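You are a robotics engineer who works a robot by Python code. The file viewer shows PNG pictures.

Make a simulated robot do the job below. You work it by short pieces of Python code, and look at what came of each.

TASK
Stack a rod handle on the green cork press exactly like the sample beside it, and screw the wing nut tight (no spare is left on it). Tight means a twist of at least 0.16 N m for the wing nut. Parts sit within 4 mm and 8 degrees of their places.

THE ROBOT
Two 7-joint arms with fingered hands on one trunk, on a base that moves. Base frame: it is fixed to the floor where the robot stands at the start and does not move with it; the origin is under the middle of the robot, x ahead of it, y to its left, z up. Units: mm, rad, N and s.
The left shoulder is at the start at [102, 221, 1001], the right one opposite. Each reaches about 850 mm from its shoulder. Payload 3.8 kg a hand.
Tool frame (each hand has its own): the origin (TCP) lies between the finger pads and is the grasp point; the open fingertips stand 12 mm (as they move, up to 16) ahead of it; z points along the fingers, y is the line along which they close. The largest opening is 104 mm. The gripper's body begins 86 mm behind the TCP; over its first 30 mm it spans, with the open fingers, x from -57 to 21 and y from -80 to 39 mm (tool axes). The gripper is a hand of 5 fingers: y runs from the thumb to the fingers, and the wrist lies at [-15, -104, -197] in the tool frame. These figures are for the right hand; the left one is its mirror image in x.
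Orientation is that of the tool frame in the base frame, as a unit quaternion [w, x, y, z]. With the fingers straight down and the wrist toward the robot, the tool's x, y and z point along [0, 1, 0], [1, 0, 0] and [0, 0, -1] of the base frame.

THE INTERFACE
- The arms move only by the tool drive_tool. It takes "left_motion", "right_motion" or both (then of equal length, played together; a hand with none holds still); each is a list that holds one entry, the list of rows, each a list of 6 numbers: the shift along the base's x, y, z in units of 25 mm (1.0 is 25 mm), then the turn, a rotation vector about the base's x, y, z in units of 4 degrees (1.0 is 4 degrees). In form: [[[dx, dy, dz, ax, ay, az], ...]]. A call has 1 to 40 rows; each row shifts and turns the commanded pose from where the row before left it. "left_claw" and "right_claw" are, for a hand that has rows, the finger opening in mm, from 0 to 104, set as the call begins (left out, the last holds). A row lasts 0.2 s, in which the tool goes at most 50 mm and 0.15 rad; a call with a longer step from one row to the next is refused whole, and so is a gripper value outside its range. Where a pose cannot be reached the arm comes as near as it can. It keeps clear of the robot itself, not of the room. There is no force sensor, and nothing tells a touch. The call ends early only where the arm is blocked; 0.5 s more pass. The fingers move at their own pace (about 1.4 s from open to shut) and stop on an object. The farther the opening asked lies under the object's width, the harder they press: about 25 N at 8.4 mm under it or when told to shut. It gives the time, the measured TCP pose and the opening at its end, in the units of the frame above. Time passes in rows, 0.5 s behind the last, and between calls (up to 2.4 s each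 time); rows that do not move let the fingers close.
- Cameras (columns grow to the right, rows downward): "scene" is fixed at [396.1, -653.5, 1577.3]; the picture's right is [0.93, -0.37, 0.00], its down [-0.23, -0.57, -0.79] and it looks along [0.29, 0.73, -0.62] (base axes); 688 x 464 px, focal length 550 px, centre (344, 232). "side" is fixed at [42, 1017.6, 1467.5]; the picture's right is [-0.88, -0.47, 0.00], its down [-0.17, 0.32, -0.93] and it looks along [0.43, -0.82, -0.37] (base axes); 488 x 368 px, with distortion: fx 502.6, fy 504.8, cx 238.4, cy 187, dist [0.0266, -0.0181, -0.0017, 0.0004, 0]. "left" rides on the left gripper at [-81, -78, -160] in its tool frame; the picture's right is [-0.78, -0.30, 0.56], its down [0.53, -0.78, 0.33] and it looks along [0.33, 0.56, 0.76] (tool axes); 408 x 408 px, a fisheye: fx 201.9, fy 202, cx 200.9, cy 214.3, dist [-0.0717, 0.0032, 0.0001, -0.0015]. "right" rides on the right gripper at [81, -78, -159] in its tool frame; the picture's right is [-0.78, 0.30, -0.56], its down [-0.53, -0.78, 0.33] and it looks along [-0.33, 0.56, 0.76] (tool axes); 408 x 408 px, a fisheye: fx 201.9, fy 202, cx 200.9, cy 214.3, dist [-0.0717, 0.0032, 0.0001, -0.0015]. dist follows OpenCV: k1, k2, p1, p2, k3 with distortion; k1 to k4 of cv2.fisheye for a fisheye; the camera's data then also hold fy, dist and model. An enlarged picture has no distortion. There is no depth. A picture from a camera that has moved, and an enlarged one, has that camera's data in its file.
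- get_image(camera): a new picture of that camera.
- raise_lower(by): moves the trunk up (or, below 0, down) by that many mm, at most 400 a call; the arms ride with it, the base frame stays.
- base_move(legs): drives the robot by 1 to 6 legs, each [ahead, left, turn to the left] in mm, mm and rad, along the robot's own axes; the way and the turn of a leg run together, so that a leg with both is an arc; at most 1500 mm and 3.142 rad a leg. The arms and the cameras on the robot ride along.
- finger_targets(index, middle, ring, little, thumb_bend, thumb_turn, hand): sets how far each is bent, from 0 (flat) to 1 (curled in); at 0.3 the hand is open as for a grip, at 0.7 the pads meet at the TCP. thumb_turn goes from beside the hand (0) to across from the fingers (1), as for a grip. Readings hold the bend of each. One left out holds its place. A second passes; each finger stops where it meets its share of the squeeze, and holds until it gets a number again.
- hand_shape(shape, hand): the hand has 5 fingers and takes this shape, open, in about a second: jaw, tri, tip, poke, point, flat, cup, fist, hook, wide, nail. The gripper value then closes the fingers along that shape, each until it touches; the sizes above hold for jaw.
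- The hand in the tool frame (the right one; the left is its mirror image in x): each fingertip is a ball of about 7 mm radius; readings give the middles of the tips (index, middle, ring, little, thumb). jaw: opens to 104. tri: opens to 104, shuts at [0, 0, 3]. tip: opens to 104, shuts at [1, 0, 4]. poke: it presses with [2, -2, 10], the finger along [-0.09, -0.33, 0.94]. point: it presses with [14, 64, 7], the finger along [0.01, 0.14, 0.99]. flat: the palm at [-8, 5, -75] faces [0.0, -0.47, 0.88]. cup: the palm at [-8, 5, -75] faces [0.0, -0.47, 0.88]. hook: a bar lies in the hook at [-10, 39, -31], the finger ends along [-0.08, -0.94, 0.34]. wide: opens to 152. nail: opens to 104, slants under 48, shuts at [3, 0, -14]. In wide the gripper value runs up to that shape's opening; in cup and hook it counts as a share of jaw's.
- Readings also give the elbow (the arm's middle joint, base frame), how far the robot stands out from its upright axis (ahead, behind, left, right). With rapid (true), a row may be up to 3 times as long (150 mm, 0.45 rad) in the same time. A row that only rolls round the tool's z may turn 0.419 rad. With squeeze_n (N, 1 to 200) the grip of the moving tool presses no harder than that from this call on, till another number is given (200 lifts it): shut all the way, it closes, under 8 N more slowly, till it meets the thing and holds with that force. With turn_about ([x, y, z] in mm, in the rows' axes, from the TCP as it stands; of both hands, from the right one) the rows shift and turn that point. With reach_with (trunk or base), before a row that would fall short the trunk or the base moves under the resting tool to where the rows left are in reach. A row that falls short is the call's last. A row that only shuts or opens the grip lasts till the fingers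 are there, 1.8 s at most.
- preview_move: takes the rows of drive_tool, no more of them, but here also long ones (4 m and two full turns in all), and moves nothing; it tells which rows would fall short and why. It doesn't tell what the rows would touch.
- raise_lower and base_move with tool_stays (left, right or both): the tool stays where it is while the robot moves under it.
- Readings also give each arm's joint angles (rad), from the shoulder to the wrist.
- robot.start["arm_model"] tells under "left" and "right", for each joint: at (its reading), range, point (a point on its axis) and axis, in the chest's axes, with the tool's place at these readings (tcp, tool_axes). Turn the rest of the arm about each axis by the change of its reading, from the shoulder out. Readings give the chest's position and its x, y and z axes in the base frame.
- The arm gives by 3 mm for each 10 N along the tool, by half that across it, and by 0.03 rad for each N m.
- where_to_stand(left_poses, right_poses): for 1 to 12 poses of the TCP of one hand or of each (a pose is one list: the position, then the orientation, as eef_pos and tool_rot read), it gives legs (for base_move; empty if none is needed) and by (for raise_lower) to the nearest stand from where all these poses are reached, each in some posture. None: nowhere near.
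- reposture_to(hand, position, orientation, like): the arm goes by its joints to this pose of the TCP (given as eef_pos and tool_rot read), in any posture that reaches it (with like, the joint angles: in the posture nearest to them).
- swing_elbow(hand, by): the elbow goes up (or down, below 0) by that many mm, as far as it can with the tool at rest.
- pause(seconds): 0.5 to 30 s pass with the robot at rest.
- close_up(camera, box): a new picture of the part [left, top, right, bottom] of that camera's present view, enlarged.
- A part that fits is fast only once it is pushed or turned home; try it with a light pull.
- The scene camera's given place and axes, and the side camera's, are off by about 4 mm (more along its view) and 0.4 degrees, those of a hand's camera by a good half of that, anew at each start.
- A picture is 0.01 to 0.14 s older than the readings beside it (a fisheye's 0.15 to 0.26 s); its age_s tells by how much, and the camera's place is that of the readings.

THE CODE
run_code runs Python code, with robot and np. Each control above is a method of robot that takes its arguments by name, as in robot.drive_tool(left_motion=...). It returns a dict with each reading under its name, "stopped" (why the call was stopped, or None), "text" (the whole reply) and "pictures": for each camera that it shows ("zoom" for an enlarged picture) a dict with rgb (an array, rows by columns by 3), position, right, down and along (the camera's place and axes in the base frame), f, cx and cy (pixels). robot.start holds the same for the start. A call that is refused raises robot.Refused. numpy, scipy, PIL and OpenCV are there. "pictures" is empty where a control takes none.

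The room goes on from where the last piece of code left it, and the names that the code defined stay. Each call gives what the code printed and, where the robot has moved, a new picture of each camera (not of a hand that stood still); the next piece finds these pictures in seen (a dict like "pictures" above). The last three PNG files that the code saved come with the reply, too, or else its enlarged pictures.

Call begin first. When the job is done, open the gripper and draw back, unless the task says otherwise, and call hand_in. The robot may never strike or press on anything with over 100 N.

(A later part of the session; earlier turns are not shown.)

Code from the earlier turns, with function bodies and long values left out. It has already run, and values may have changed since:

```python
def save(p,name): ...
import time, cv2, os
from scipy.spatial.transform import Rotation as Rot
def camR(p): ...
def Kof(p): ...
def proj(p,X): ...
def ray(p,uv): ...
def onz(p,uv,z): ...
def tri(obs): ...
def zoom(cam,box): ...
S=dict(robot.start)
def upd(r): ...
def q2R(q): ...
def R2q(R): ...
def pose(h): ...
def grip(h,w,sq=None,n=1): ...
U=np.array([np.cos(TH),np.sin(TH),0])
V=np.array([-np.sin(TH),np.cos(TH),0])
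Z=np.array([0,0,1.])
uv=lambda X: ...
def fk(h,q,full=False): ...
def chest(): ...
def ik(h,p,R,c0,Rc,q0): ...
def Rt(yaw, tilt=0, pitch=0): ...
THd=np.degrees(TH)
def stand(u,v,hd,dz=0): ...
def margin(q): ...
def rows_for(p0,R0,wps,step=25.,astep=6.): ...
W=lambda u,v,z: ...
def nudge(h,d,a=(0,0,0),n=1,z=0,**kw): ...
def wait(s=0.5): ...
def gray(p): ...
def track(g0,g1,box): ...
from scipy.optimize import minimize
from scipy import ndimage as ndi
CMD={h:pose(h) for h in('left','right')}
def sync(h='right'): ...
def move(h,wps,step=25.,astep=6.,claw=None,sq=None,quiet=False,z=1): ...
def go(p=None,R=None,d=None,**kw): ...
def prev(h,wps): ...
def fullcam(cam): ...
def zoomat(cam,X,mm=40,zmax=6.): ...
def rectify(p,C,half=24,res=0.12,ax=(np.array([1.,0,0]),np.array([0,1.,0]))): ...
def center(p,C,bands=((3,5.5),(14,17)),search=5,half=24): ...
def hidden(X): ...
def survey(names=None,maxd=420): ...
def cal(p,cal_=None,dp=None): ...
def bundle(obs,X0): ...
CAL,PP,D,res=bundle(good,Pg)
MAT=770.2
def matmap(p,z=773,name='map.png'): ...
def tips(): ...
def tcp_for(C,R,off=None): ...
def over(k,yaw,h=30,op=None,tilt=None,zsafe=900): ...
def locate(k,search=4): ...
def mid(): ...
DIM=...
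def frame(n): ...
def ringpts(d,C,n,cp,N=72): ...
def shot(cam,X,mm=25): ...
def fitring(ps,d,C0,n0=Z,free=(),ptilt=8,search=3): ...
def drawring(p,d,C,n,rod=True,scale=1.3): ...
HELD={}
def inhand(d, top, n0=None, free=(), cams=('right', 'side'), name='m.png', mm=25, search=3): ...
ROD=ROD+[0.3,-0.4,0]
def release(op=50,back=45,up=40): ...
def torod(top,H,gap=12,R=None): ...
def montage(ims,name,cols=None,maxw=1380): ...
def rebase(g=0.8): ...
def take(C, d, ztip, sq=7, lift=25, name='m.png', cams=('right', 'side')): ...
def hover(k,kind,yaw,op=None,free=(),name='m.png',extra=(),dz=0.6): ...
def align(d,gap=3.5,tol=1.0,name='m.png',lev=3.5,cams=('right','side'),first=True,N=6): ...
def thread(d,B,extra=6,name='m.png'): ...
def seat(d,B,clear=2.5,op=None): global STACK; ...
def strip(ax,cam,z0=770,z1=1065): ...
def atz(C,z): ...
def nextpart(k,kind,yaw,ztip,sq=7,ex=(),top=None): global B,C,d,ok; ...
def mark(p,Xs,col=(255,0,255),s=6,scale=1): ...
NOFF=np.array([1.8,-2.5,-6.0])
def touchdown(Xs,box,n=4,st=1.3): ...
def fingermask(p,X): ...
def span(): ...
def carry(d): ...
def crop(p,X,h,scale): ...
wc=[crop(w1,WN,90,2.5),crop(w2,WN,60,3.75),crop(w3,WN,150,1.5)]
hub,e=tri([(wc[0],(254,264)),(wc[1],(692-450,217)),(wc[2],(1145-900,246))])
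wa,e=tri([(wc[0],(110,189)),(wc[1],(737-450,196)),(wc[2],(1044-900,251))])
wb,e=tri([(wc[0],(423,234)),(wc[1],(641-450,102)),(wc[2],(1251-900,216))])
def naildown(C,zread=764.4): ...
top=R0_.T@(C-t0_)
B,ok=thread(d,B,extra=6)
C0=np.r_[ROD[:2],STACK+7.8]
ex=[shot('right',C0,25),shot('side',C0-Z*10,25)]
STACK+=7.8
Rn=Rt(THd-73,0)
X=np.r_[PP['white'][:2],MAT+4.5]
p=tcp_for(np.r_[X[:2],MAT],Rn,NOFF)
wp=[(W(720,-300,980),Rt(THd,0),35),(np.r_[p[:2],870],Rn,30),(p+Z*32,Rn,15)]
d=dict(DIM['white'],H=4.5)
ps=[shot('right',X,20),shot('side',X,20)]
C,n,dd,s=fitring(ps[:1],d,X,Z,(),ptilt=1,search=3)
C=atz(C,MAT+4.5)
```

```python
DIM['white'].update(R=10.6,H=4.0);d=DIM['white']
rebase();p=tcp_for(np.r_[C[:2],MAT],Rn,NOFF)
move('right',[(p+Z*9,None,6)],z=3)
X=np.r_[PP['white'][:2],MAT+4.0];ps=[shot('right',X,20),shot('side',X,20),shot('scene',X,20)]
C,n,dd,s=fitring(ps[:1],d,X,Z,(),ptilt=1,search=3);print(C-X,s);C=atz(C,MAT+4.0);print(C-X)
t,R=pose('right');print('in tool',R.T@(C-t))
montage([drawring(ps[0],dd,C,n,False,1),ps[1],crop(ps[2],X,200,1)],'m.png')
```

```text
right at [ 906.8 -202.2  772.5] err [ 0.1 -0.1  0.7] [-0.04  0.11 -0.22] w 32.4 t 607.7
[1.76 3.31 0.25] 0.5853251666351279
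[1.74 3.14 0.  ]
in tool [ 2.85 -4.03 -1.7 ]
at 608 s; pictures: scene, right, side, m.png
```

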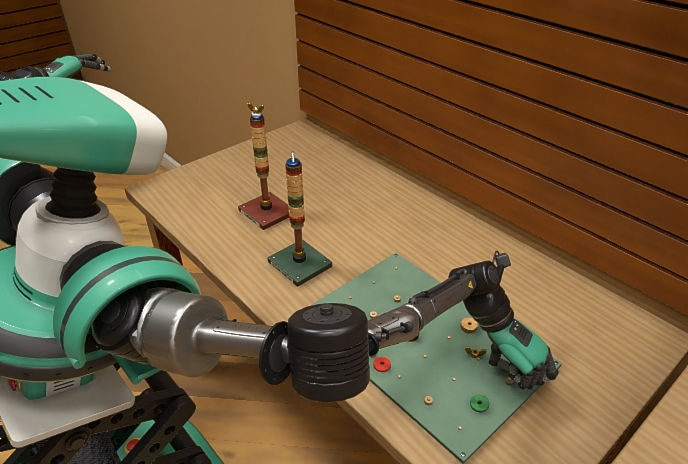

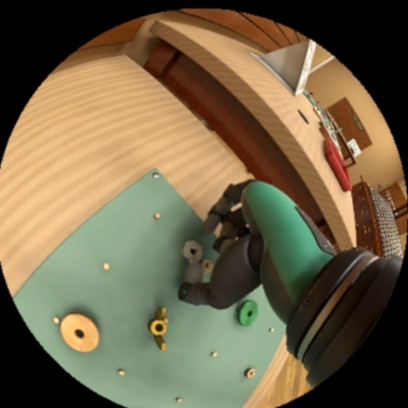

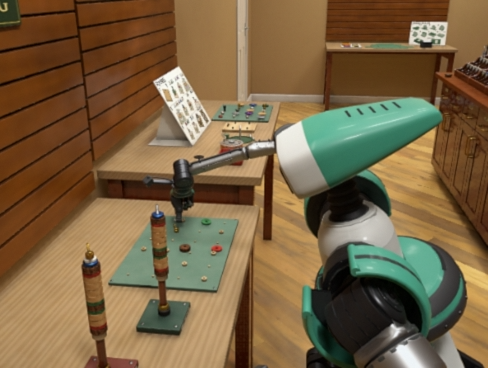

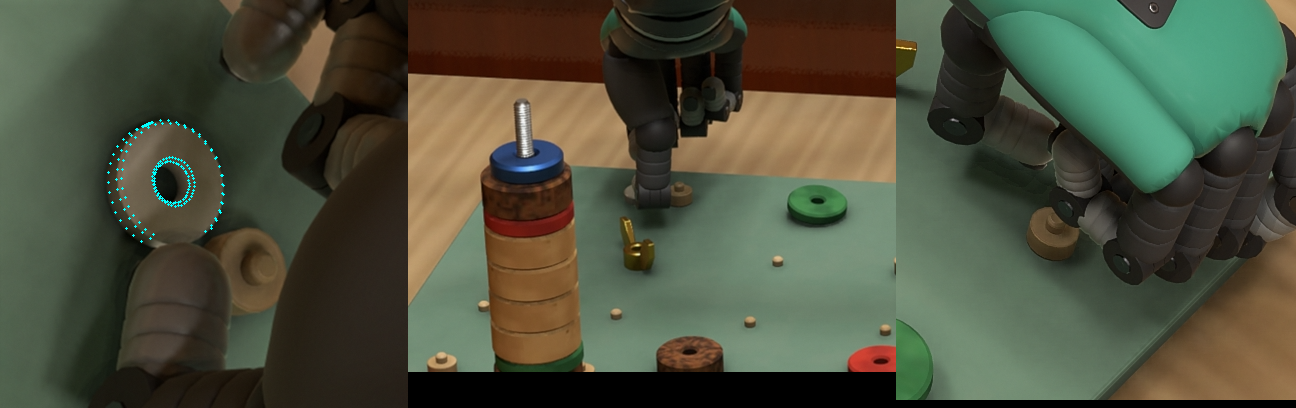

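```python
rebase(0.6);p=tcp_for(np.r_[C[:2],MAT],Rn,NOFF)
move('right',[(p+Z*4,None,3),(p-Z*0.6,None,2)],z=2);print([round(t[2]-MAT,1) for t in tips()])
t0_,R0_=pose('right');top=R0_.T@(C-t0_);pa=shot('right',C,25);pb=shot('scene',C,20)
r=grip('right',0,sq=5,n=6);print(r['right_width'],r['right_fingertips'],r['t'])
montage([pa,crop(pb,X,200,1),shot('right',C,25),crop(shot('scene',C,20),X,200,1)],'m.png',2)
```

```text
right at [ 905.7 -201.   762.4] err [0.98 0.65 1.2 ] [-0.04  0.11 -0.22] w 32.4 t 609.2
[np.float64(7.1), np.float64(6.8)]
16.3 [[2.7, 14.7, -14.2], [-9.5, -2.8, -56.7], [-25.4, -5.8, -63.0], [-37.0, -5.9, -69.9], [2.7, -16.7, -14.7]] 611.5
at 612 s; pictures: scene, right, side, m.png
```

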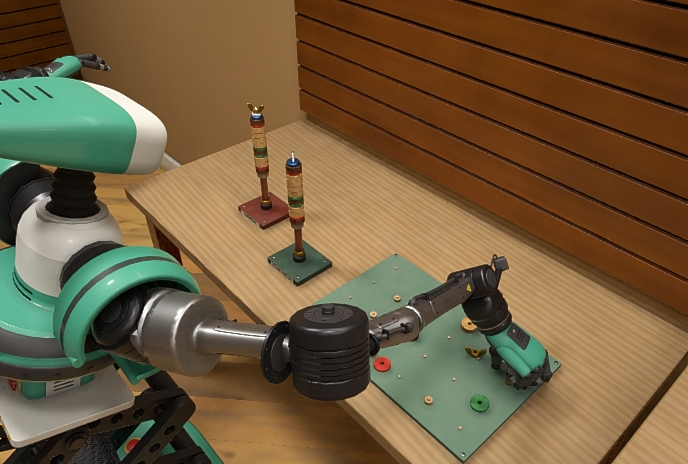

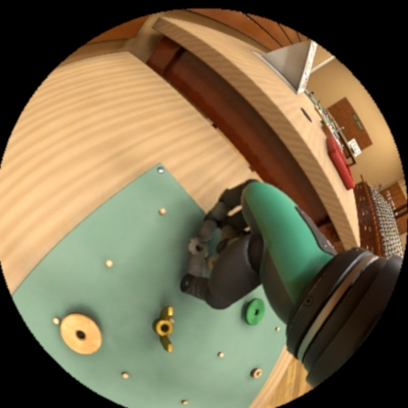

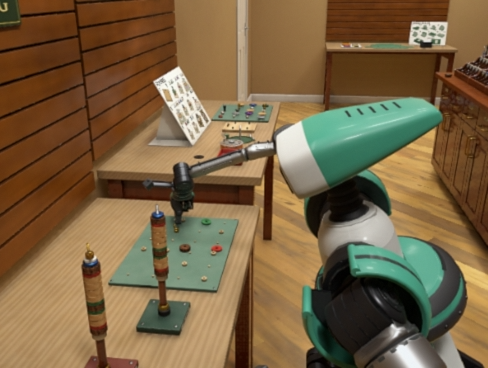

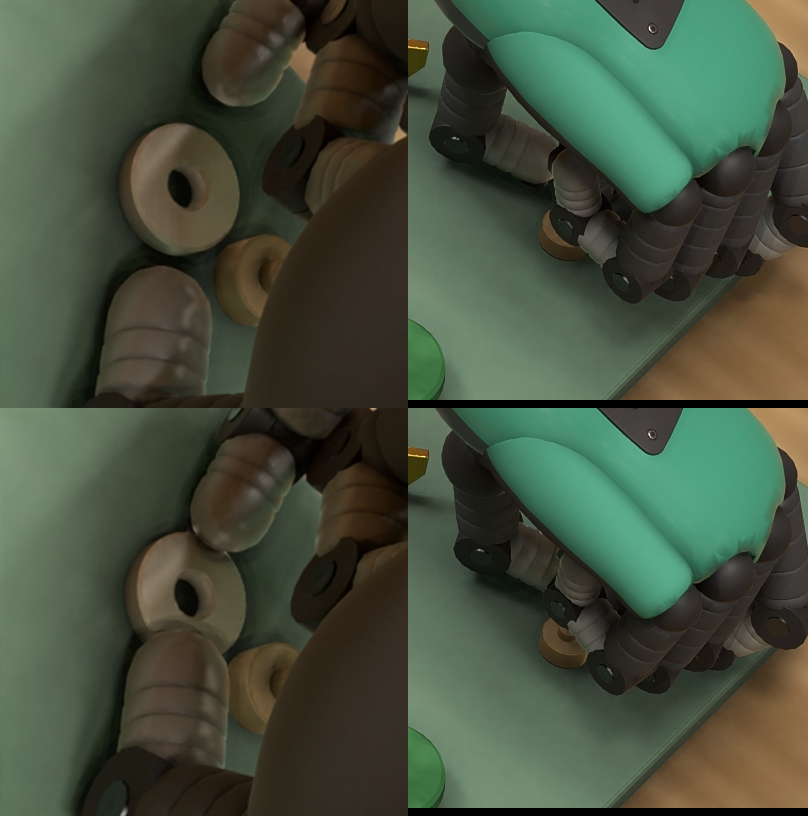

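```python
go(d=[0,0,16],step=8,z=4);print(S['right_fingertips']);pa=shot('right',C+Z*16,25);wait(2.5);print(S['right_fingertips'])
montage([pa,shot('right',C+Z*16,25),crop(shot('side',C+Z*16,20),C+Z*16,100,2)],'m.png')
```

```text
right at [ 905.7 -199.6  778.4] err [ 0.98 -0.75  1.2 ] [-0.04  0.11 -0.22] w 16.3 t 612.8
[[2.7, 14.7, -14.2], [-9.5, -2.8, -56.7], [-24.5, -5.3, -64.1], [-37.0, -5.9, -69.9], [3.1, -15.1, -15.2]]
[[2.7, 14.7, -14.2], [-9.5, -2.8, -56.7], [-24.5, -5.3, -64.1], [-37.0, -5.9, -69.9], [1.9, -15.1, -15.1]]
at 615 s; pictures: scene, right, side, m.png
```

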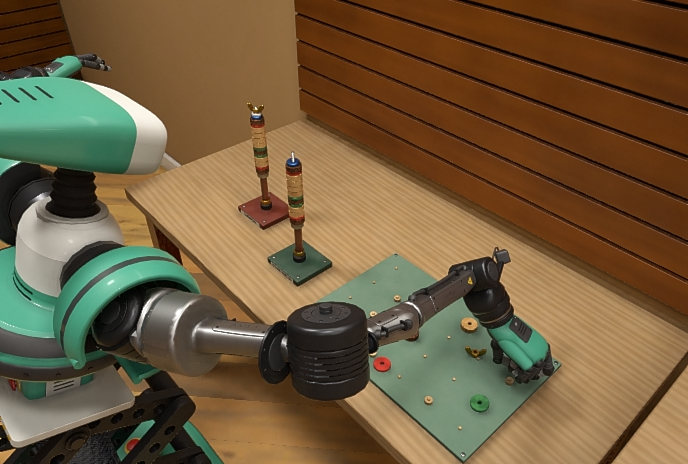

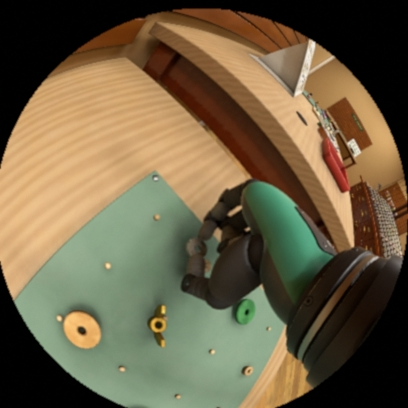

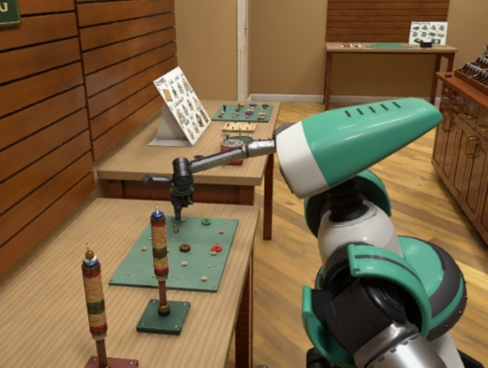

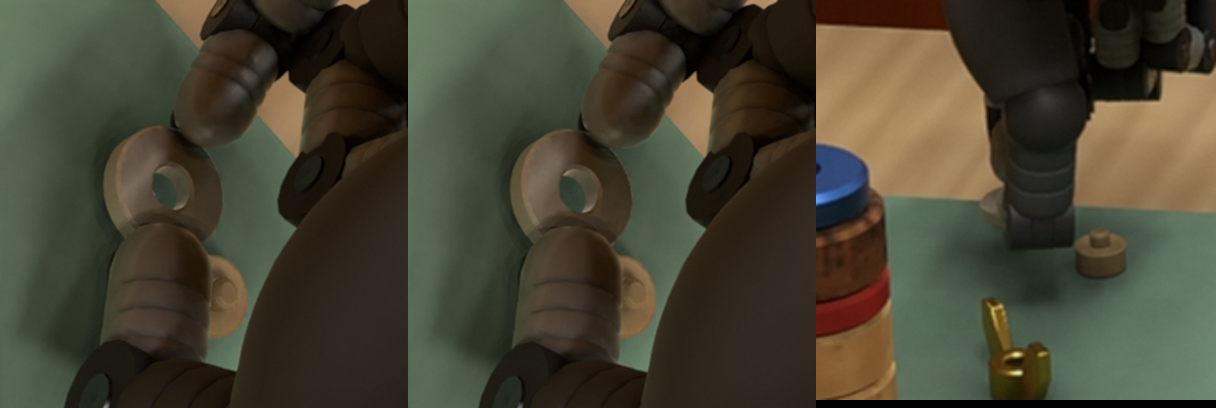

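```python
move('right',[(CMD['right'][0]+Z*40,None,10),(W(740,-380,830),Rt(THd+10,0),15)],astep=4,z=2,quiet=True)
print(span())
torod(top,d['H'],R=Rt(THd+20,0))
B=inhand(d,top,free=('R','H'))
```

```text
17.200000000000003
score 1.10 moved [ 0.34  0.55 -2.7 ] tilt(deg x,y) [0.04 5.93] bottom-rod [ 0.11 -1.25  9.52] {'R': np.float64(10.74), 'H': np.float64(4.13)}
at 626 s; pictures: scene, right, side, m.png
```

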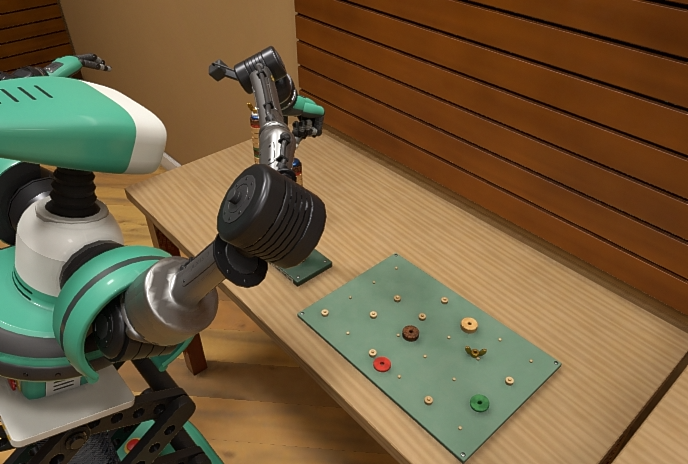

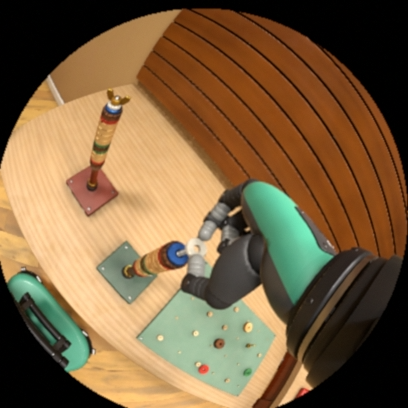

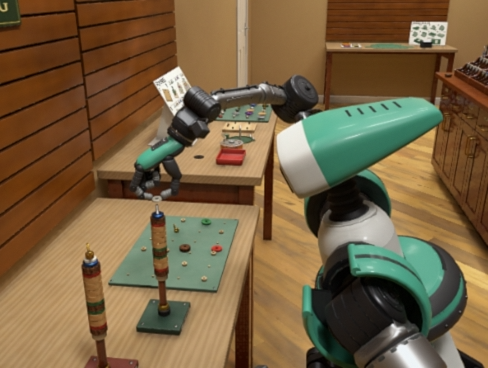

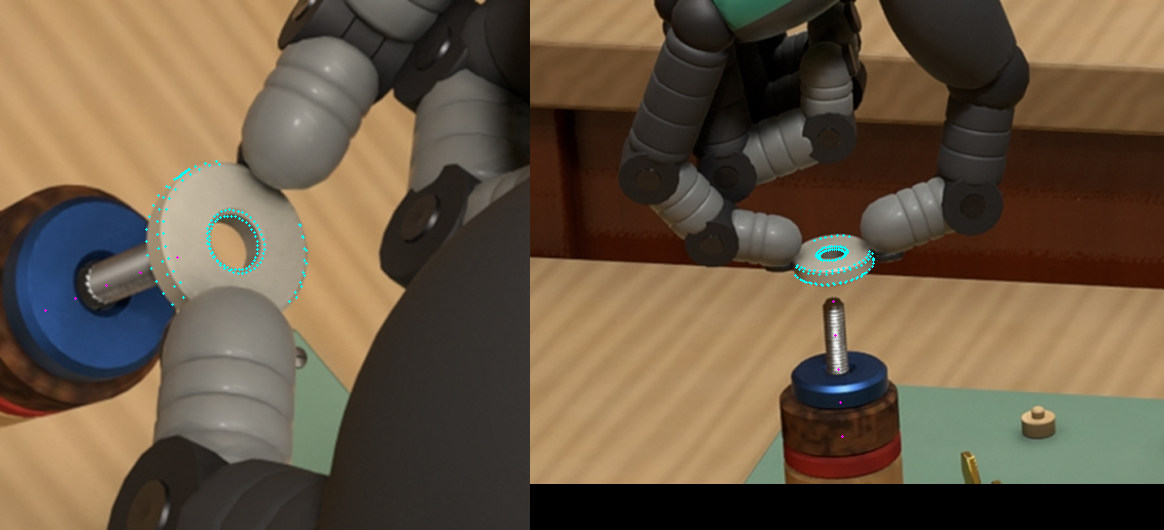

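```python
DIM['white'].update(R=10.7,H=4.1,rh=3.7);d=DIM['white']
B=align(d,lev=4,tol=0.7,N=9,first=False,gap=3)
B,ok=thread(d,B,extra=4)
```

```text
score 1.09 moved [0.09 0.14 0.2 ] tilt(deg x,y) [-1.48  6.53] bottom-rod [ 0.31 -1.16  9.75] {}
score 1.02 moved [-1.92  0.36  0.29] tilt(deg x,y) [2.75 1.38] bottom-rod [-0.23 -0.76  3.07] {}
score 1.03 moved [-0.06 -0.07 -0.06] tilt(deg x,y) [2.35 1.15] bottom-rod [-0.26 -0.81  3.01] {}
right at [ 650.5  235.5 1045. ] err [-2.16  2.47 -0.09] [-0.29  0.11 -0.12] w 14.2 t 629.6
score 1.09 moved [ 0.58  0.81 -0.71] tilt(deg x,y) [ 0.8  -0.02] bottom-rod [1.33 0.28 2.3 ] {}
score 1.12 moved [ 0.72 -0.87  0.5 ] tilt(deg x,y) [ 0.2  -0.62] bottom-rod [0.1  0.36 3.1 ] {}
score 1.15 moved [-0.11  0.75  0.34] tilt(deg x,y) [-2.63  0.84] bottom-rod [ 0.59  0.6  -8.16] {}
went 11.3 of 11.2
at 632 s; pictures: scene, right, side, m.png
```

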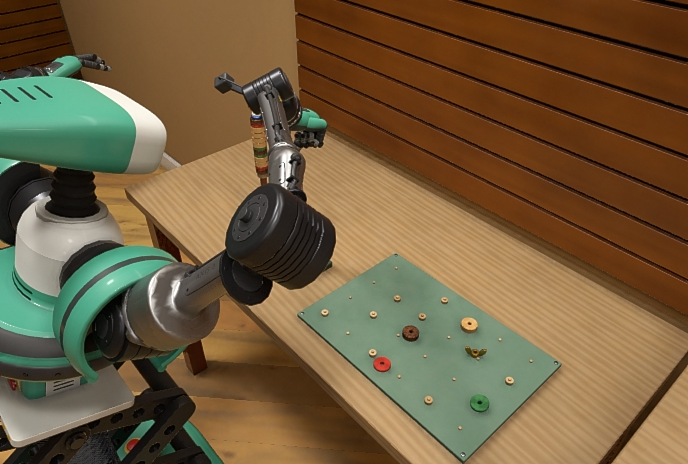

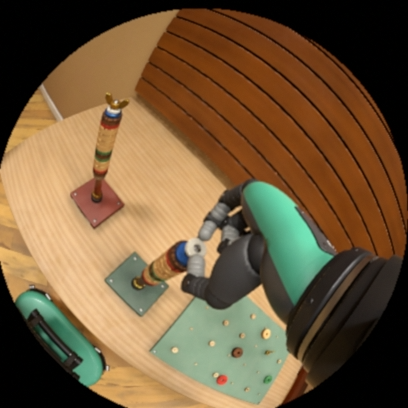

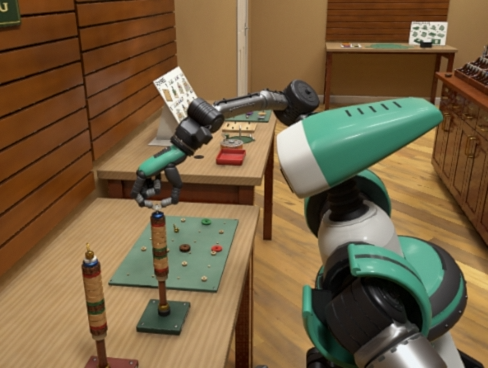

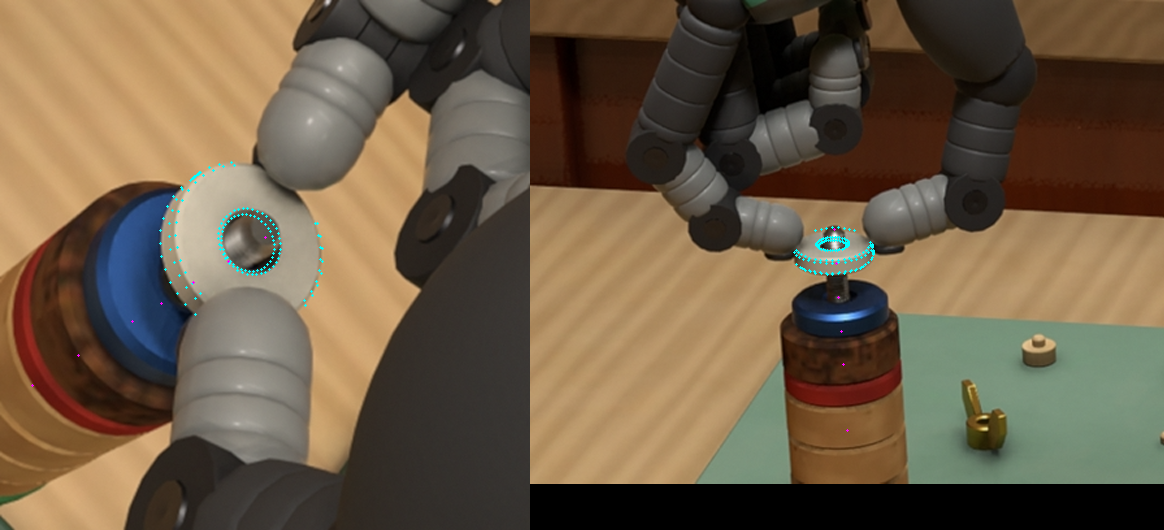

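```python
go(d=[0,0,-(B[2]-STACK-2.5)],step=3,z=1,quiet=True)
grip('right',36,n=4)
go(d=[0,0,50],step=10,quiet=True)
go(W(690,-110,1090),Rt(THd+20,0),quiet=True,z=3)
upd(robot.hand_shape(shape='tip',hand='right'));grip('right',52,n=2)
C0=np.r_[ROD[:2],STACK+4.1];ex=[shot('right',C0,25),shot('side',C0-Z*10,25)]
C,n,dd,s=fitring(ex,d,C0,Z,ptilt=2,search=1.5);print(C-C0,n,s);STACK+=4.1;print(STACK)
ew=(wb-wa)*[1,1,0];ew/=np.linalg.norm(ew);nw=np.cross(Z,ew)
if nw@(wc[0]['position']-hub)<0: nw=-nw
for px in[(197,257),(164,203),(109,197),(100,235),(140,295),(183,307),(309,284),(368,237),(423,243),(415,287),(357,325),(310,327)]:
    o,dr=ray(wc[0],px);X=o+dr*((hub+1.7*nw-o)@nw)/(dr@nw);print(round((X-hub)@ew,1),round(X[2]-MAT,1),end=' | ')
montage(ex,'m.png')
for ya,yb in[(70,-110),(60,-120),(80,-100)]:
    print(ya,yb,prev('right',[(ROD+Z*60,Rt(THd+ya,0)),(ROD+Z*18,None),(ROD+Z*18,Rt(THd+(ya+yb)/2,0)),(ROD+Z*5,Rt(THd+yb,0))]))
```

```text
[ 0.23  0.15 -0.42] [-0.    0.02  1.  ] 1.3304395266099973
1033.1
-6.9 11.9 | -12.0 20.7 | -18.6 20.2 | -18.7 13.2 | -12.5 3.4 | -7.2 2.5 | 6.8 10.2 | 12.3 20.3 | 18.7 20.8 | 19.0 12.7 | 13.4 4.2 | 8.1 2.5 | 70 -110 right hand would fall short: row 14, 15, 16, 17, 18, 19, 20, 21, 22 (row 14: joint 2 at its end (1 is at the shoulder); short by 2.0 mm and 0.209 rad; the last pose is in reach with the trunk moved by 50.0 mm; with reach_with the robot looks for a place from which the rows are in reach)
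right 
60 -120 right hand would fall short: row 12, 13, 14, 15, 16, 17, 18, 19, 20, 21 (row 12: joint 2 at its end (1 is at the shoulder); short by 1.0 mm and 0.192 rad; the last pose is in reach with the trunk moved by 50.0 mm; with reach_with the robot looks for a place from which the rows are in reach)
right 
80 -100 right hand would fall short: row 15, 16, 17, 18, 19, 20, 21, 22 (row 15: joint 2 at its end (1 is at the shoulder); short by 3.0 mm and 0.227 rad; another posture of the arm reaches the last pose; with reach_with the robot looks for a place from which the rows are in reach)
right
at 641 s; pictures: scene, right, side, m.png
```

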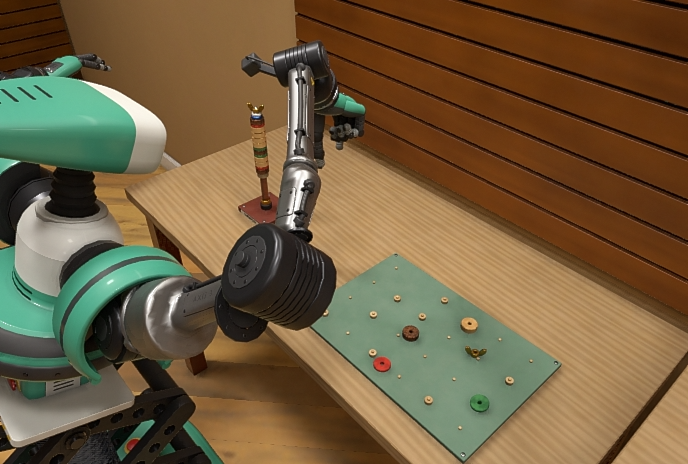

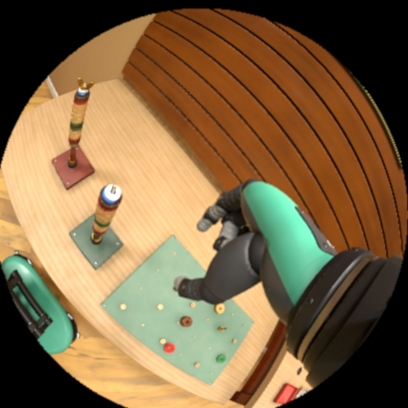

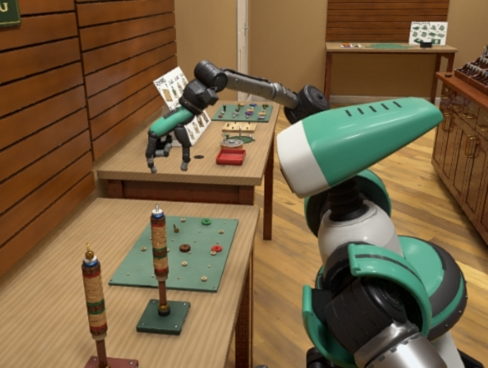

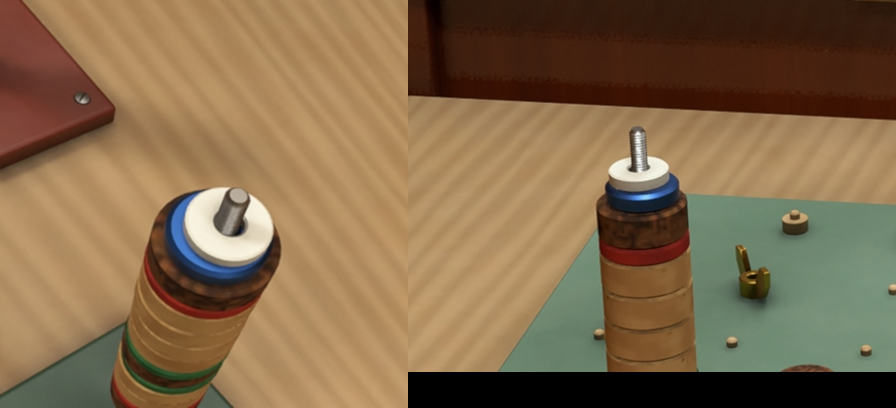

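```python
r=upd(robot.raise_lower(by=120));print(r['text']);sync('right');sync('left')
CMD['right']=(CMD['right'][0],Rt(THd+20,0))
def yawpath(p,ya,yb,dz=0,st=15):
    n=int(np.ceil(abs(ya-yb)/st));return [(p+Z*dz*i/n,Rt(THd+ya+(yb-ya)*i/n,0)) for i in range(1,n+1)]
for ya,yb in[(110,-70),(90,-90)]:
    pth=[(ROD+Z*60,Rt(THd+ya,0)),(ROD+Z*18,None)]+yawpath(ROD+Z*18,ya,yb,-10,12)
    print(ya,yb,len(rows_for(*CMD['right'],pth[:2],60,12)),prev('right',pth))
```

```text
t: 643.0
left_eef_pos: [301.9, 803.8, 1117.3]
left_tool_rot: [0.144, 0.394, 0.854, 0.309]
left_width: 103.6
left_shape: jaw
left_bend: [0.3, 0.3, 0.3, 0.3, 0.3, 0.97]
left_fingertips: [[-5.9, 57.7, 3.1], [10.5, 58.8, 4.4], [28.3, 59.8, 0.6], [42.6, 57.6, -18.6], [-0.2, -58.1, 2.5]]
left_joint angles: [1.573, 2.365, -1.318, 2.142, 1.297, -0.33, 0.457]
left_elbow: [-125.7, 482.7, 1175.7]
right_eef_pos: [687.4, 136.2, 1208.2]
right_tool_rot: [-0.004, 0.42, 0.907, -0.001]
right_width: 52.2
right_shape: tip
right_bend: [0.5, 0.93, 0.95, 0.96, 0.5, 1.0]
right_fingertips: [[-0.2, 32.8, 3.4], [-8.7, -4.3, -46.7], [-25.7, -7.0, -54.8], [-36.4, -9.2, -62.1], [0.0, -33.2, 2.5]]
right_joint angles: [-0.248, 2.384, 0.859, 1.712, 2.117, -1.101, 0.401]
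right_elbow: [443.9, -218.0, 1342.5]
trunk travel left (down, up): [-220.0, 236.0]
robot x, y, heading: [152.1, 112.5, 0.361]
stands out: [562.0, 350.0, 658.0, 486.0]
chest position: [164.8, 116.0, 1147.0]
chest axes: [[0.9271, 0.3441, -0.1482], [-0.348, 0.9375, 0.0001], [0.139, 0.0515, 0.989]]
110 -70 9 right hand would fall short: row 8, 9, 27, 28, 29, 30, 31, 32, 33 (row 8: joint 2 at its end (1 is at the shoulder); short by 9.0 mm and 0.087 rad; another posture of the arm reaches the last pose; with reach_with the robot looks for a place from which the rows are in reach)
right 
90 -90 7 right hand would fall short: row 21, 22, 23, 24, 25, 26, 27, 28, 29 (row 21: joint 1, 2 at its end (1 is at the shoulder); short by 1.0 mm and 0.07 rad; another posture of the arm reaches the last pose; with reach_with the robot looks for a place from which the rows are in reach)
right
at 643 s; pictures: scene, right, left, side
```

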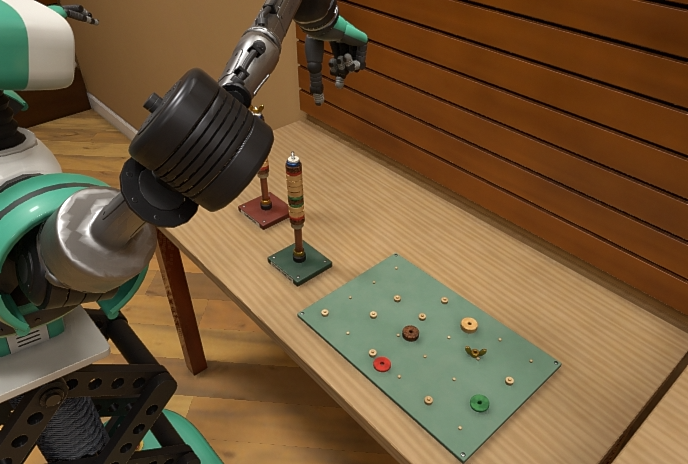

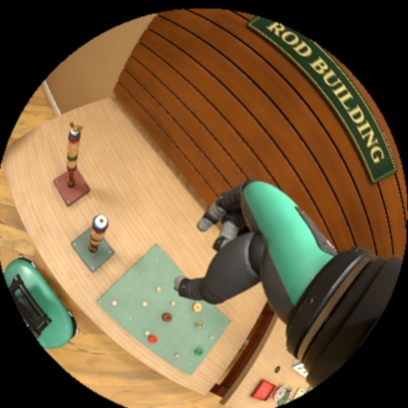

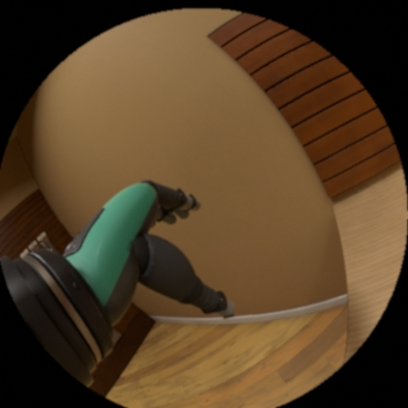

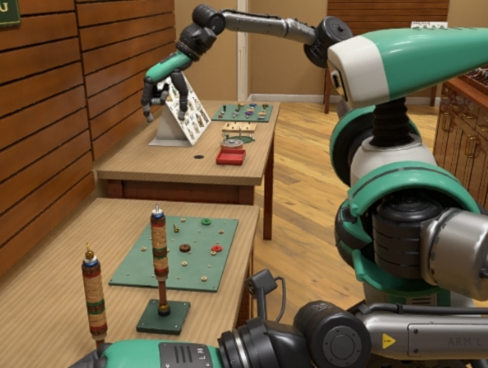

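```python
ch_hi=chest()
r=upd(robot.raise_lower(by=-120));sync('right');sync('left');CMD['right']=(CMD['right'][0],Rt(THd+20,0));ch_lo=chest()
print(S['right_eef_pos'],S['chest position'],S['trunk travel left (down, up)'])
def yawrange(c,Rc_,y0=20):
    res={}
    q,e=ik('right',ROD+Z*12,Rt(THd+y0,0),c,Rc_,np.array(S['right_joint angles']))
    if e>1: return None
    for sg in(1,-1):
        qq=q;y=y0
        while abs(y-y0)<170:
            q2,e=ik('right',ROD+Z*12,Rt(THd+y+sg*15,0),c,Rc_,qq)
            if e>1 or margin(q2)<0.03 or abs(q2-qq).max()>0.8: break
            qq=q2;y+=sg*15
        res[sg]=y
    return res[-1],res[1]
for nm,(c,Rc_) in(('lo',ch_lo),('hi',ch_hi)):
    for du in(-60,0,60):
        print(nm,du,[(dv,yawrange(c+du*U+dv*V,Rc_)) for dv in(0,100,180,260,340)])
```

```text
[684.1, 134.8, 1092.5] [211.2, 131.9, 1014.9] [-100.0, 356.0]
lo -60 [(0, (20, 65)), (100, (-25, 95)), (180, (-55, 110)), (260, (-70, 95)), (340, (-85, 80))]
lo 0 [(0, (5, 95)), (100, (-40, 125)), (180, (-70, 125)), (260, (-85, 110)), (340, (-100, 95))]
lo 60 [(0, (5, 110)), (100, (-40, 140)), (180, (-70, 125)), (260, (-85, 110)), (340, (-100, 95))]
hi -60 [(0, (20, 65)), (100, (-25, 95)), (180, (-55, 110)), (260, (-85, 110)), (340, (-100, 95))]
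hi 0 [(0, (5, 95)), (100, (-40, 125)), (180, (-70, 140)), (260, (-100, 125)), (340, (-130, 110))]
hi 60 [(0, (5, 125)), (100, (-55, 155)), (180, (-85, 170)), (260, (-130, 155)), (340, (-145, 125))]
at 645 s; pictures: scene, right, left, side
```

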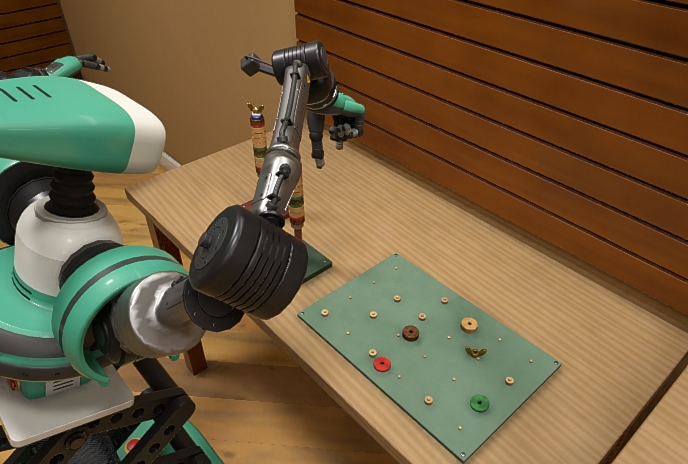

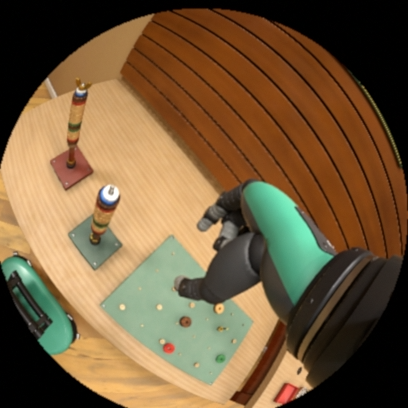

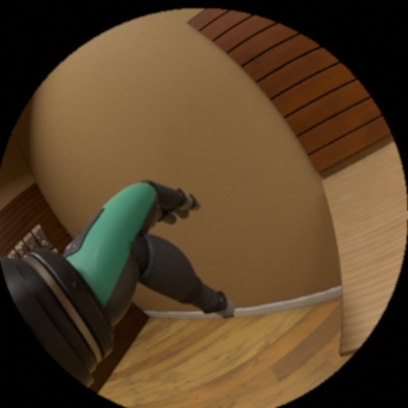

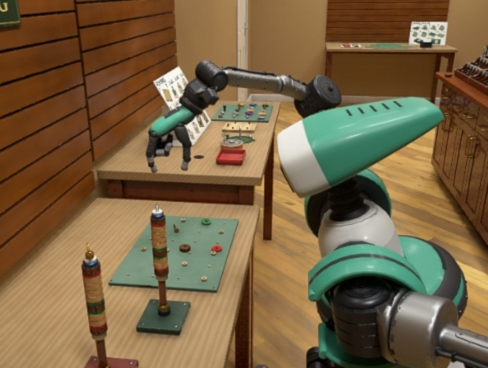

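```python
sc=cal(dict(seen['scene'],cam='scene'));rc=cal(dict(seen['right'],cam='right'))
print('leg foot',[uv(onz(sc,px,0)) for px in[(190,374),(206,370)]])
print('baseboard',[uv(onz(sc,px,0)) for px in[(100,116),(168,168)]])
print('base front',[uv(onz(rc,px,200)).round() for px in[(15,258),(40,270),(60,295),(75,330),(70,348)]])
pb=shot('right',W(450,50,200),600)
Rw=Rt(THd-53.6,0);NUT0=np.r_[hub[:2],MAT];WOFF=np.array([0.2,-2.5,3.5])
p=tcp_for(NUT0+Z*16.5,Rw,WOFF)
wp=[(W(720,-300,980),Rt(THd,0),35),(np.r_[p[:2],880],Rw,30),(p+Z*28,Rw,15)]
print(prev('right',wp+[(p,None)]))
move('right',wp,claw=52,z=4)
POLY=np.array([(7,10.6),(12.2,20.5),(18.7,20.5),(18.7,13),(13,3.6),(7,2.4)]);WT=1.75;HR=7.3;HH=10.3
def nutmodel():
    P_,T_,Wt=[],[],[]
    def seg(a,b,w=1):
        a,b=np.array(a,float),np.array(b,float);L=np.linalg.norm(b-a);n=max(2,int(L/1.2))
        for s in (np.arange(n)+.5)/n: P_.append(a+(b-a)*s);T_.append((b-a)/L);Wt.append(w)
    for sx in(1,-1):
        for sy in(1,-1):
            for i in range(5): seg((sx*POLY[i,0],sy*WT,POLY[i,1]),(sx*POLY[i+1,0],sy*WT,POLY[i+1,1]))
        for i in(1,2,3): seg((sx*POLY[i,0],WT,POLY[i,1]),(sx*POLY[i,0],-WT,POLY[i,1]))
    for r,z,w in((HR,HH-.3,1),(HR,.4,1),(3.5,HH,1.5)):
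        for t in np.linspace(0,2*np.pi,int(r*5),endpoint=False): P_.append((r*np.cos(t),r*np.sin(t),z));T_.append((-np.sin(t),np.cos(t),0));Wt.append(w)
    return np.array(P_),np.array(T_),np.array(Wt,float)
NP_,NT_,NW_=nutmodel()
def innut(X,m=0.35):
    r=np.hypot(X[...,0],X[...,1]);z=X[...,2];ins=(r<HR-m)&(r>3.5+m)&(z>m)&(z<HH-m);w=np.abs(X[...,1])<WT-m;ax=np.abs(X[...,0])
    for i in range(6):
        a,b=POLY[i],POLY[(i+1)%6];e=(b-a)/np.linalg.norm(b-a);w&=((ax-a[0])*e[1]-(z-a[1])*e[0])>m
    return ins|w
def nutpts(O,Rn_,cp,vis=True):
    v=Rn_.T@(cp-O);v/=np.linalg.norm(v);s=np.cross(Z,v);s/=np.linalg.norm(s);zz=np.linspace(1,HH-1,7)
    Pp=np.vstack([NP_]+[sg*HR*s+np.outer(zz,Z) for sg in(1,-1)]);T=np.vstack([NT_,np.tile(Z,(14,1))]);w=np.r_[NW_,np.ones(14)]
    if vis: w=w*~innut(Pp[:,None]+np.arange(0.7,35,0.7)[None,:,None]*v).any(1)
    return O+Pp@Rn_.T,T@Rn_.T,w
def Rz(a): return Rot.from_euler('z',a,degrees=True).as_matrix()
def drawnut(p,O,Rn_,scale=1,rod=False):
    im=cv2.resize(np.asarray(p['rgb']).astype(np.uint8),None,fx=scale,fy=scale,interpolation=cv2.INTER_CUBIC)
    X,T,w=nutpts(O,Rn_,p['position']);w=w*fingermask(p,X)
    for u in proj(p,X[w>0][::1])*scale-0.5: cv2.circle(im,(int(round(u[0])),int(round(u[1]))),1 if scale>1.2 else 0,(0,255,255),-1)
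    if rod:
        for u in proj(p,[ROD-Z*z for z in(0,5,10,15)])*scale-0.5: cv2.circle(im,(int(round(u[0])),int(round(u[1]))),1,(255,0,255),-1)
    return im
def fitnut(ps,O0,R0,ptilt=6,search=3,yaws=(0,),fixxy=False):
    G=[]
    for p in ps:
        I=np.sqrt(np.asarray(p['rgb']).astype(np.float32));k=p['f']/np.linalg.norm(O0-p['position']);L=[]
        for s in(0.7,0.35,0.2):
            sg=max(0.8,s*k);L.append((ndi.gaussian_filter(I,(sg,sg,0),order=(0,1,0))*sg,ndi.gaussian_filter(I,(sg,sg,0),order=(1,0,0))*sg))
        G.append(L)
    cen=np.array([0,0,10.])
    def un(x):
        R=Rot.from_rotvec(np.radians([x[3]*3,x[4]*3,0])).as_matrix()@Rz(x[5]*3)@R0;return O0+x[:3]+R0@cen-R@cen,R
    def prep(x):
        O,R=un(x);o=[]
        for p in ps: X,T,w=nutpts(O,R,p['position']);o.append(w*fingermask(p,X))
        return o
    PR=[(np.array(p['position']),camR(p),p['f'],np.array([p['cx'],p['cy']])-0.5) for p in ps]
    def sc(x,l,ws):
        O,Rn_=un(x);tot=0
        for (o,R,f,c),g,w in zip(PR,G,ws):
            X,T,_=nutpts(O,Rn_,o,False);A=(X-o)@R;B=A+T@R;u=A[:,:2]/A[:,2:]*f+c;t=B[:,:2]/B[:,2:]*f+c-u;t/=np.linalg.norm(t,axis=1)[:,None]+1e-9
            ux=u[:,0].astype(np.float32)[None];uy=u[:,1].astype(np.float32)[None]
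            e=np.linalg.norm(cv2.remap(g[l][0],ux,uy,cv2.INTER_LINEAR)[0]*t[:,1:2]-cv2.remap(g[l][1],ux,uy,cv2.INTER_LINEAR)[0]*t[:,0:1],axis=1)
            tot+=(w*e/(e+0.7)).sum()/max(w.sum(),1)
        return tot-0.01*((x[3]*3/ptilt)**2+(x[4]*3/ptilt)**2)-(0.01*(x[0]**2+x[1]**2) if fixxy else 0)
    g=np.arange(-search,search+.1,1.5);gx=[0] if fixxy else g;cand=[]
    for y_ in yaws:
        ws=prep(np.r_[np.zeros(5),y_/3]);cand+=[(-sc(np.r_[x,y,z,0,0,y_/3],0,ws),x,y,z,0,0,y_/3) for x in gx for y in gx for z in g]
    best=None
    for c in sorted(cand)[:4]:
        x=np.array(c[1:],float)
        for l in(0,1,2):
            ws=prep(x);s=minimize(lambda x:-sc(x,l,ws),x,method='Nelder-Mead',options={'xatol':0.03,'fatol':1e-4,'initial_simplex':np.vstack([x,x+np.eye(6)*(0.8,0.5,0.3)[l]])});x=s.x
        if best is None or s.fun<best[0]: best=(s.fun,x)
    return un(best[1])+(-best[0],)
def nutang(R): return (np.degrees(np.arctan2(R[1,0],R[0,0]))-THd+90)%180-90
ps=[shot('right',NUT0+Z*10,25),crop(shot('side',NUT0+Z*10,20),NUT0+Z*10,80,2.5)]
O,Rn_,s=fitnut(ps,NUT0,Rz(THd-53.6),ptilt=1);print(O-NUT0,nutang(Rn_),s)
montage([drawnut(ps[0],O,Rn_,1.25),drawnut(ps[1],O,Rn_,1.25),pb],'m.png')
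```

```text
leg foot [array([550.74, 502.9 ,   0.  ]), array([601.16, 480.59,   0.  ])]
baseboard [array([1132.32, 2658.08,    0.  ]), array([1151.16, 1799.26,    0.  ])]
base front [array([329., 295., 200.]), array([432., 150., 200.]), array([440., -13., 200.]), array([ 361., -188.,  200.]), array([ 247., -234.,  200.])]
every row is in reach
right 
right at [ 866.1 -132.7  816. ] err [-1.8  -0.61  2.2 ] [-0.16  0.3  -0.14] w 52.2 t 650.1
[ 0.84  0.28 -2.86] -52.03449080496681 0.7656900680592473
at 650 s; pictures: scene, right, side, m.png
```

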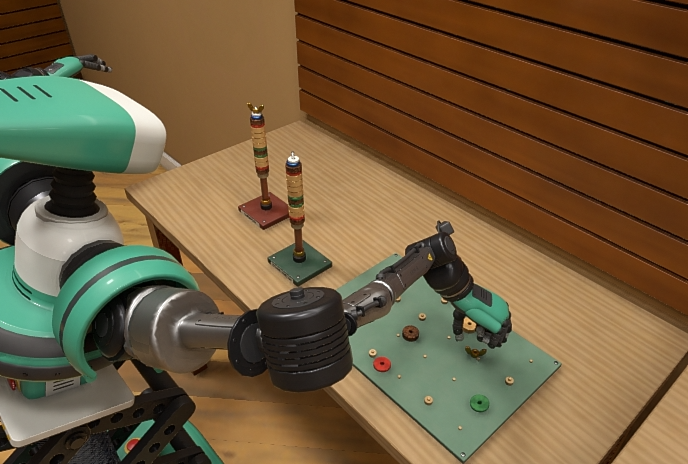

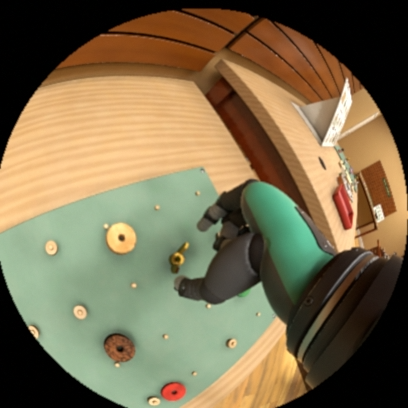

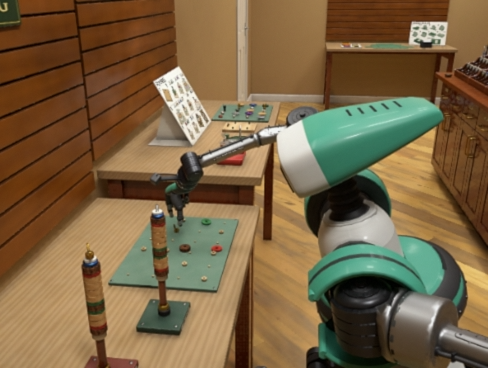

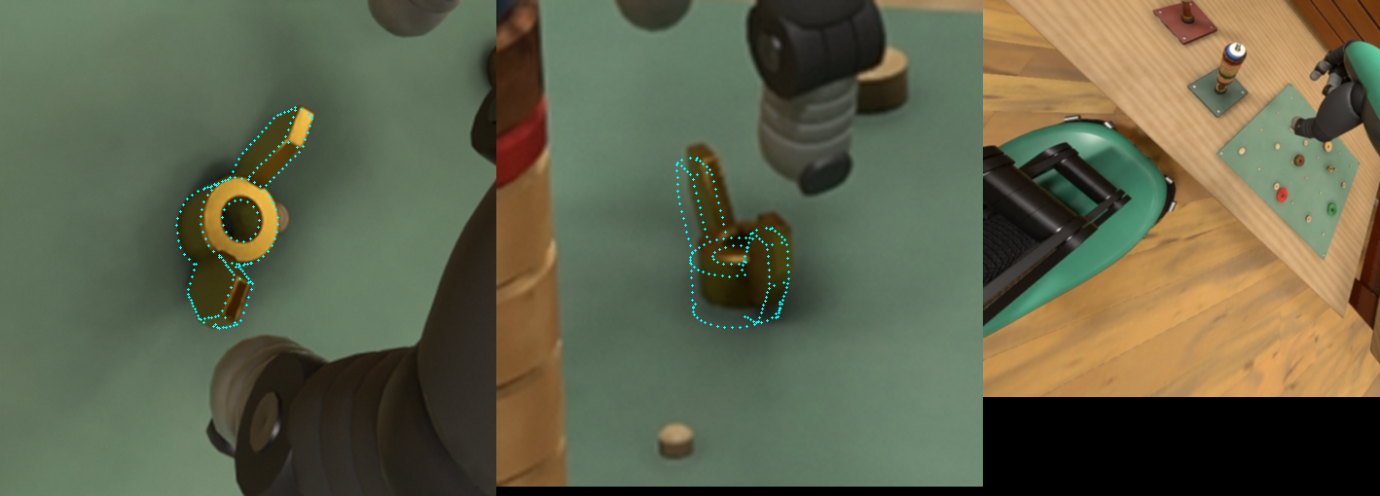

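```python
def register(names,search=5):
    A=np.zeros((3,3));b=np.zeros(3)
    for k in names:
        c,v,p=locate(k,search);o=p['position'];dr=(c-o)/np.linalg.norm(c-o);M=np.eye(3)-np.outer(dr,dr)
        A+=M;b+=M@(c-PP[k])
    return np.linalg.solve(A,b)
print('reading minus world',register(['cork5','burl1','red3']))
print(S['chest position'])
```

```text
cork5 seen off by [0.89 2.67 0.  ] [ 3.5  15.85] 7.0
burl1 seen off by [0.75 2.42 0.  ] [ 3.75 16.35] 3.7
red3 seen off by [-0.62  2.1   0.  ] [ 3.5 15.6] 4.1
reading minus world [0.76 2.7  1.33]
[213.1, 132.9, 1015.2]
at 650 s; pictures: 1059_zoom.png, 1060_zoom.png, 1061_zoom.png
```

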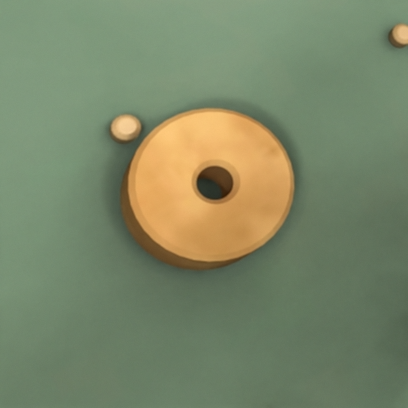

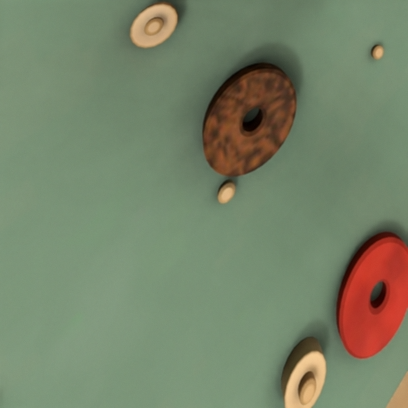

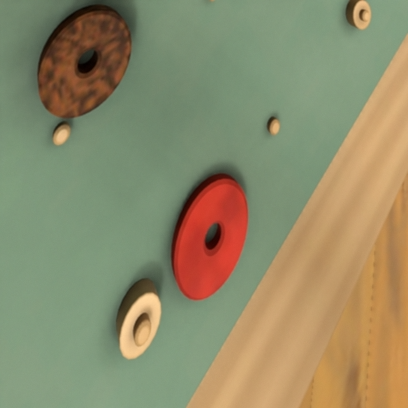

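```python
Hc=atz(O+Z*10.3,MAT+11.3);print(Hc-hub)
Rw=Rt(THd-52.8,0);rebase();p=tcp_for(np.r_[Hc[:2],MAT+17.3],Rw,WOFF)
move('right',[(p+Z*8,Rw,8),(p,None,3)],z=3);print([round(t[2]-MAT,1) for t in tips()])
def nutviews(X,cams=('right','side','scene')):
    out=[]
    for c in cams:
        p=shot(c,X,22);out.append(p if c=='right' else crop(p,X,80 if c=='side' else 100,2.55 if c=='side' else 2.04))
    return out
ps=nutviews(NUT0+Z*14);montage(ps,'m.png')
```

```text
[0.44 2.37 0.94]
right at [ 865.6 -131.4  790.1] err [-0.85  0.49  0.9 ] [-0.17  0.3   0.15] w 52.2 t 652.0
[np.float64(16.6), np.float64(17.3)]
at 652 s; pictures: scene, right, side, m.png
```

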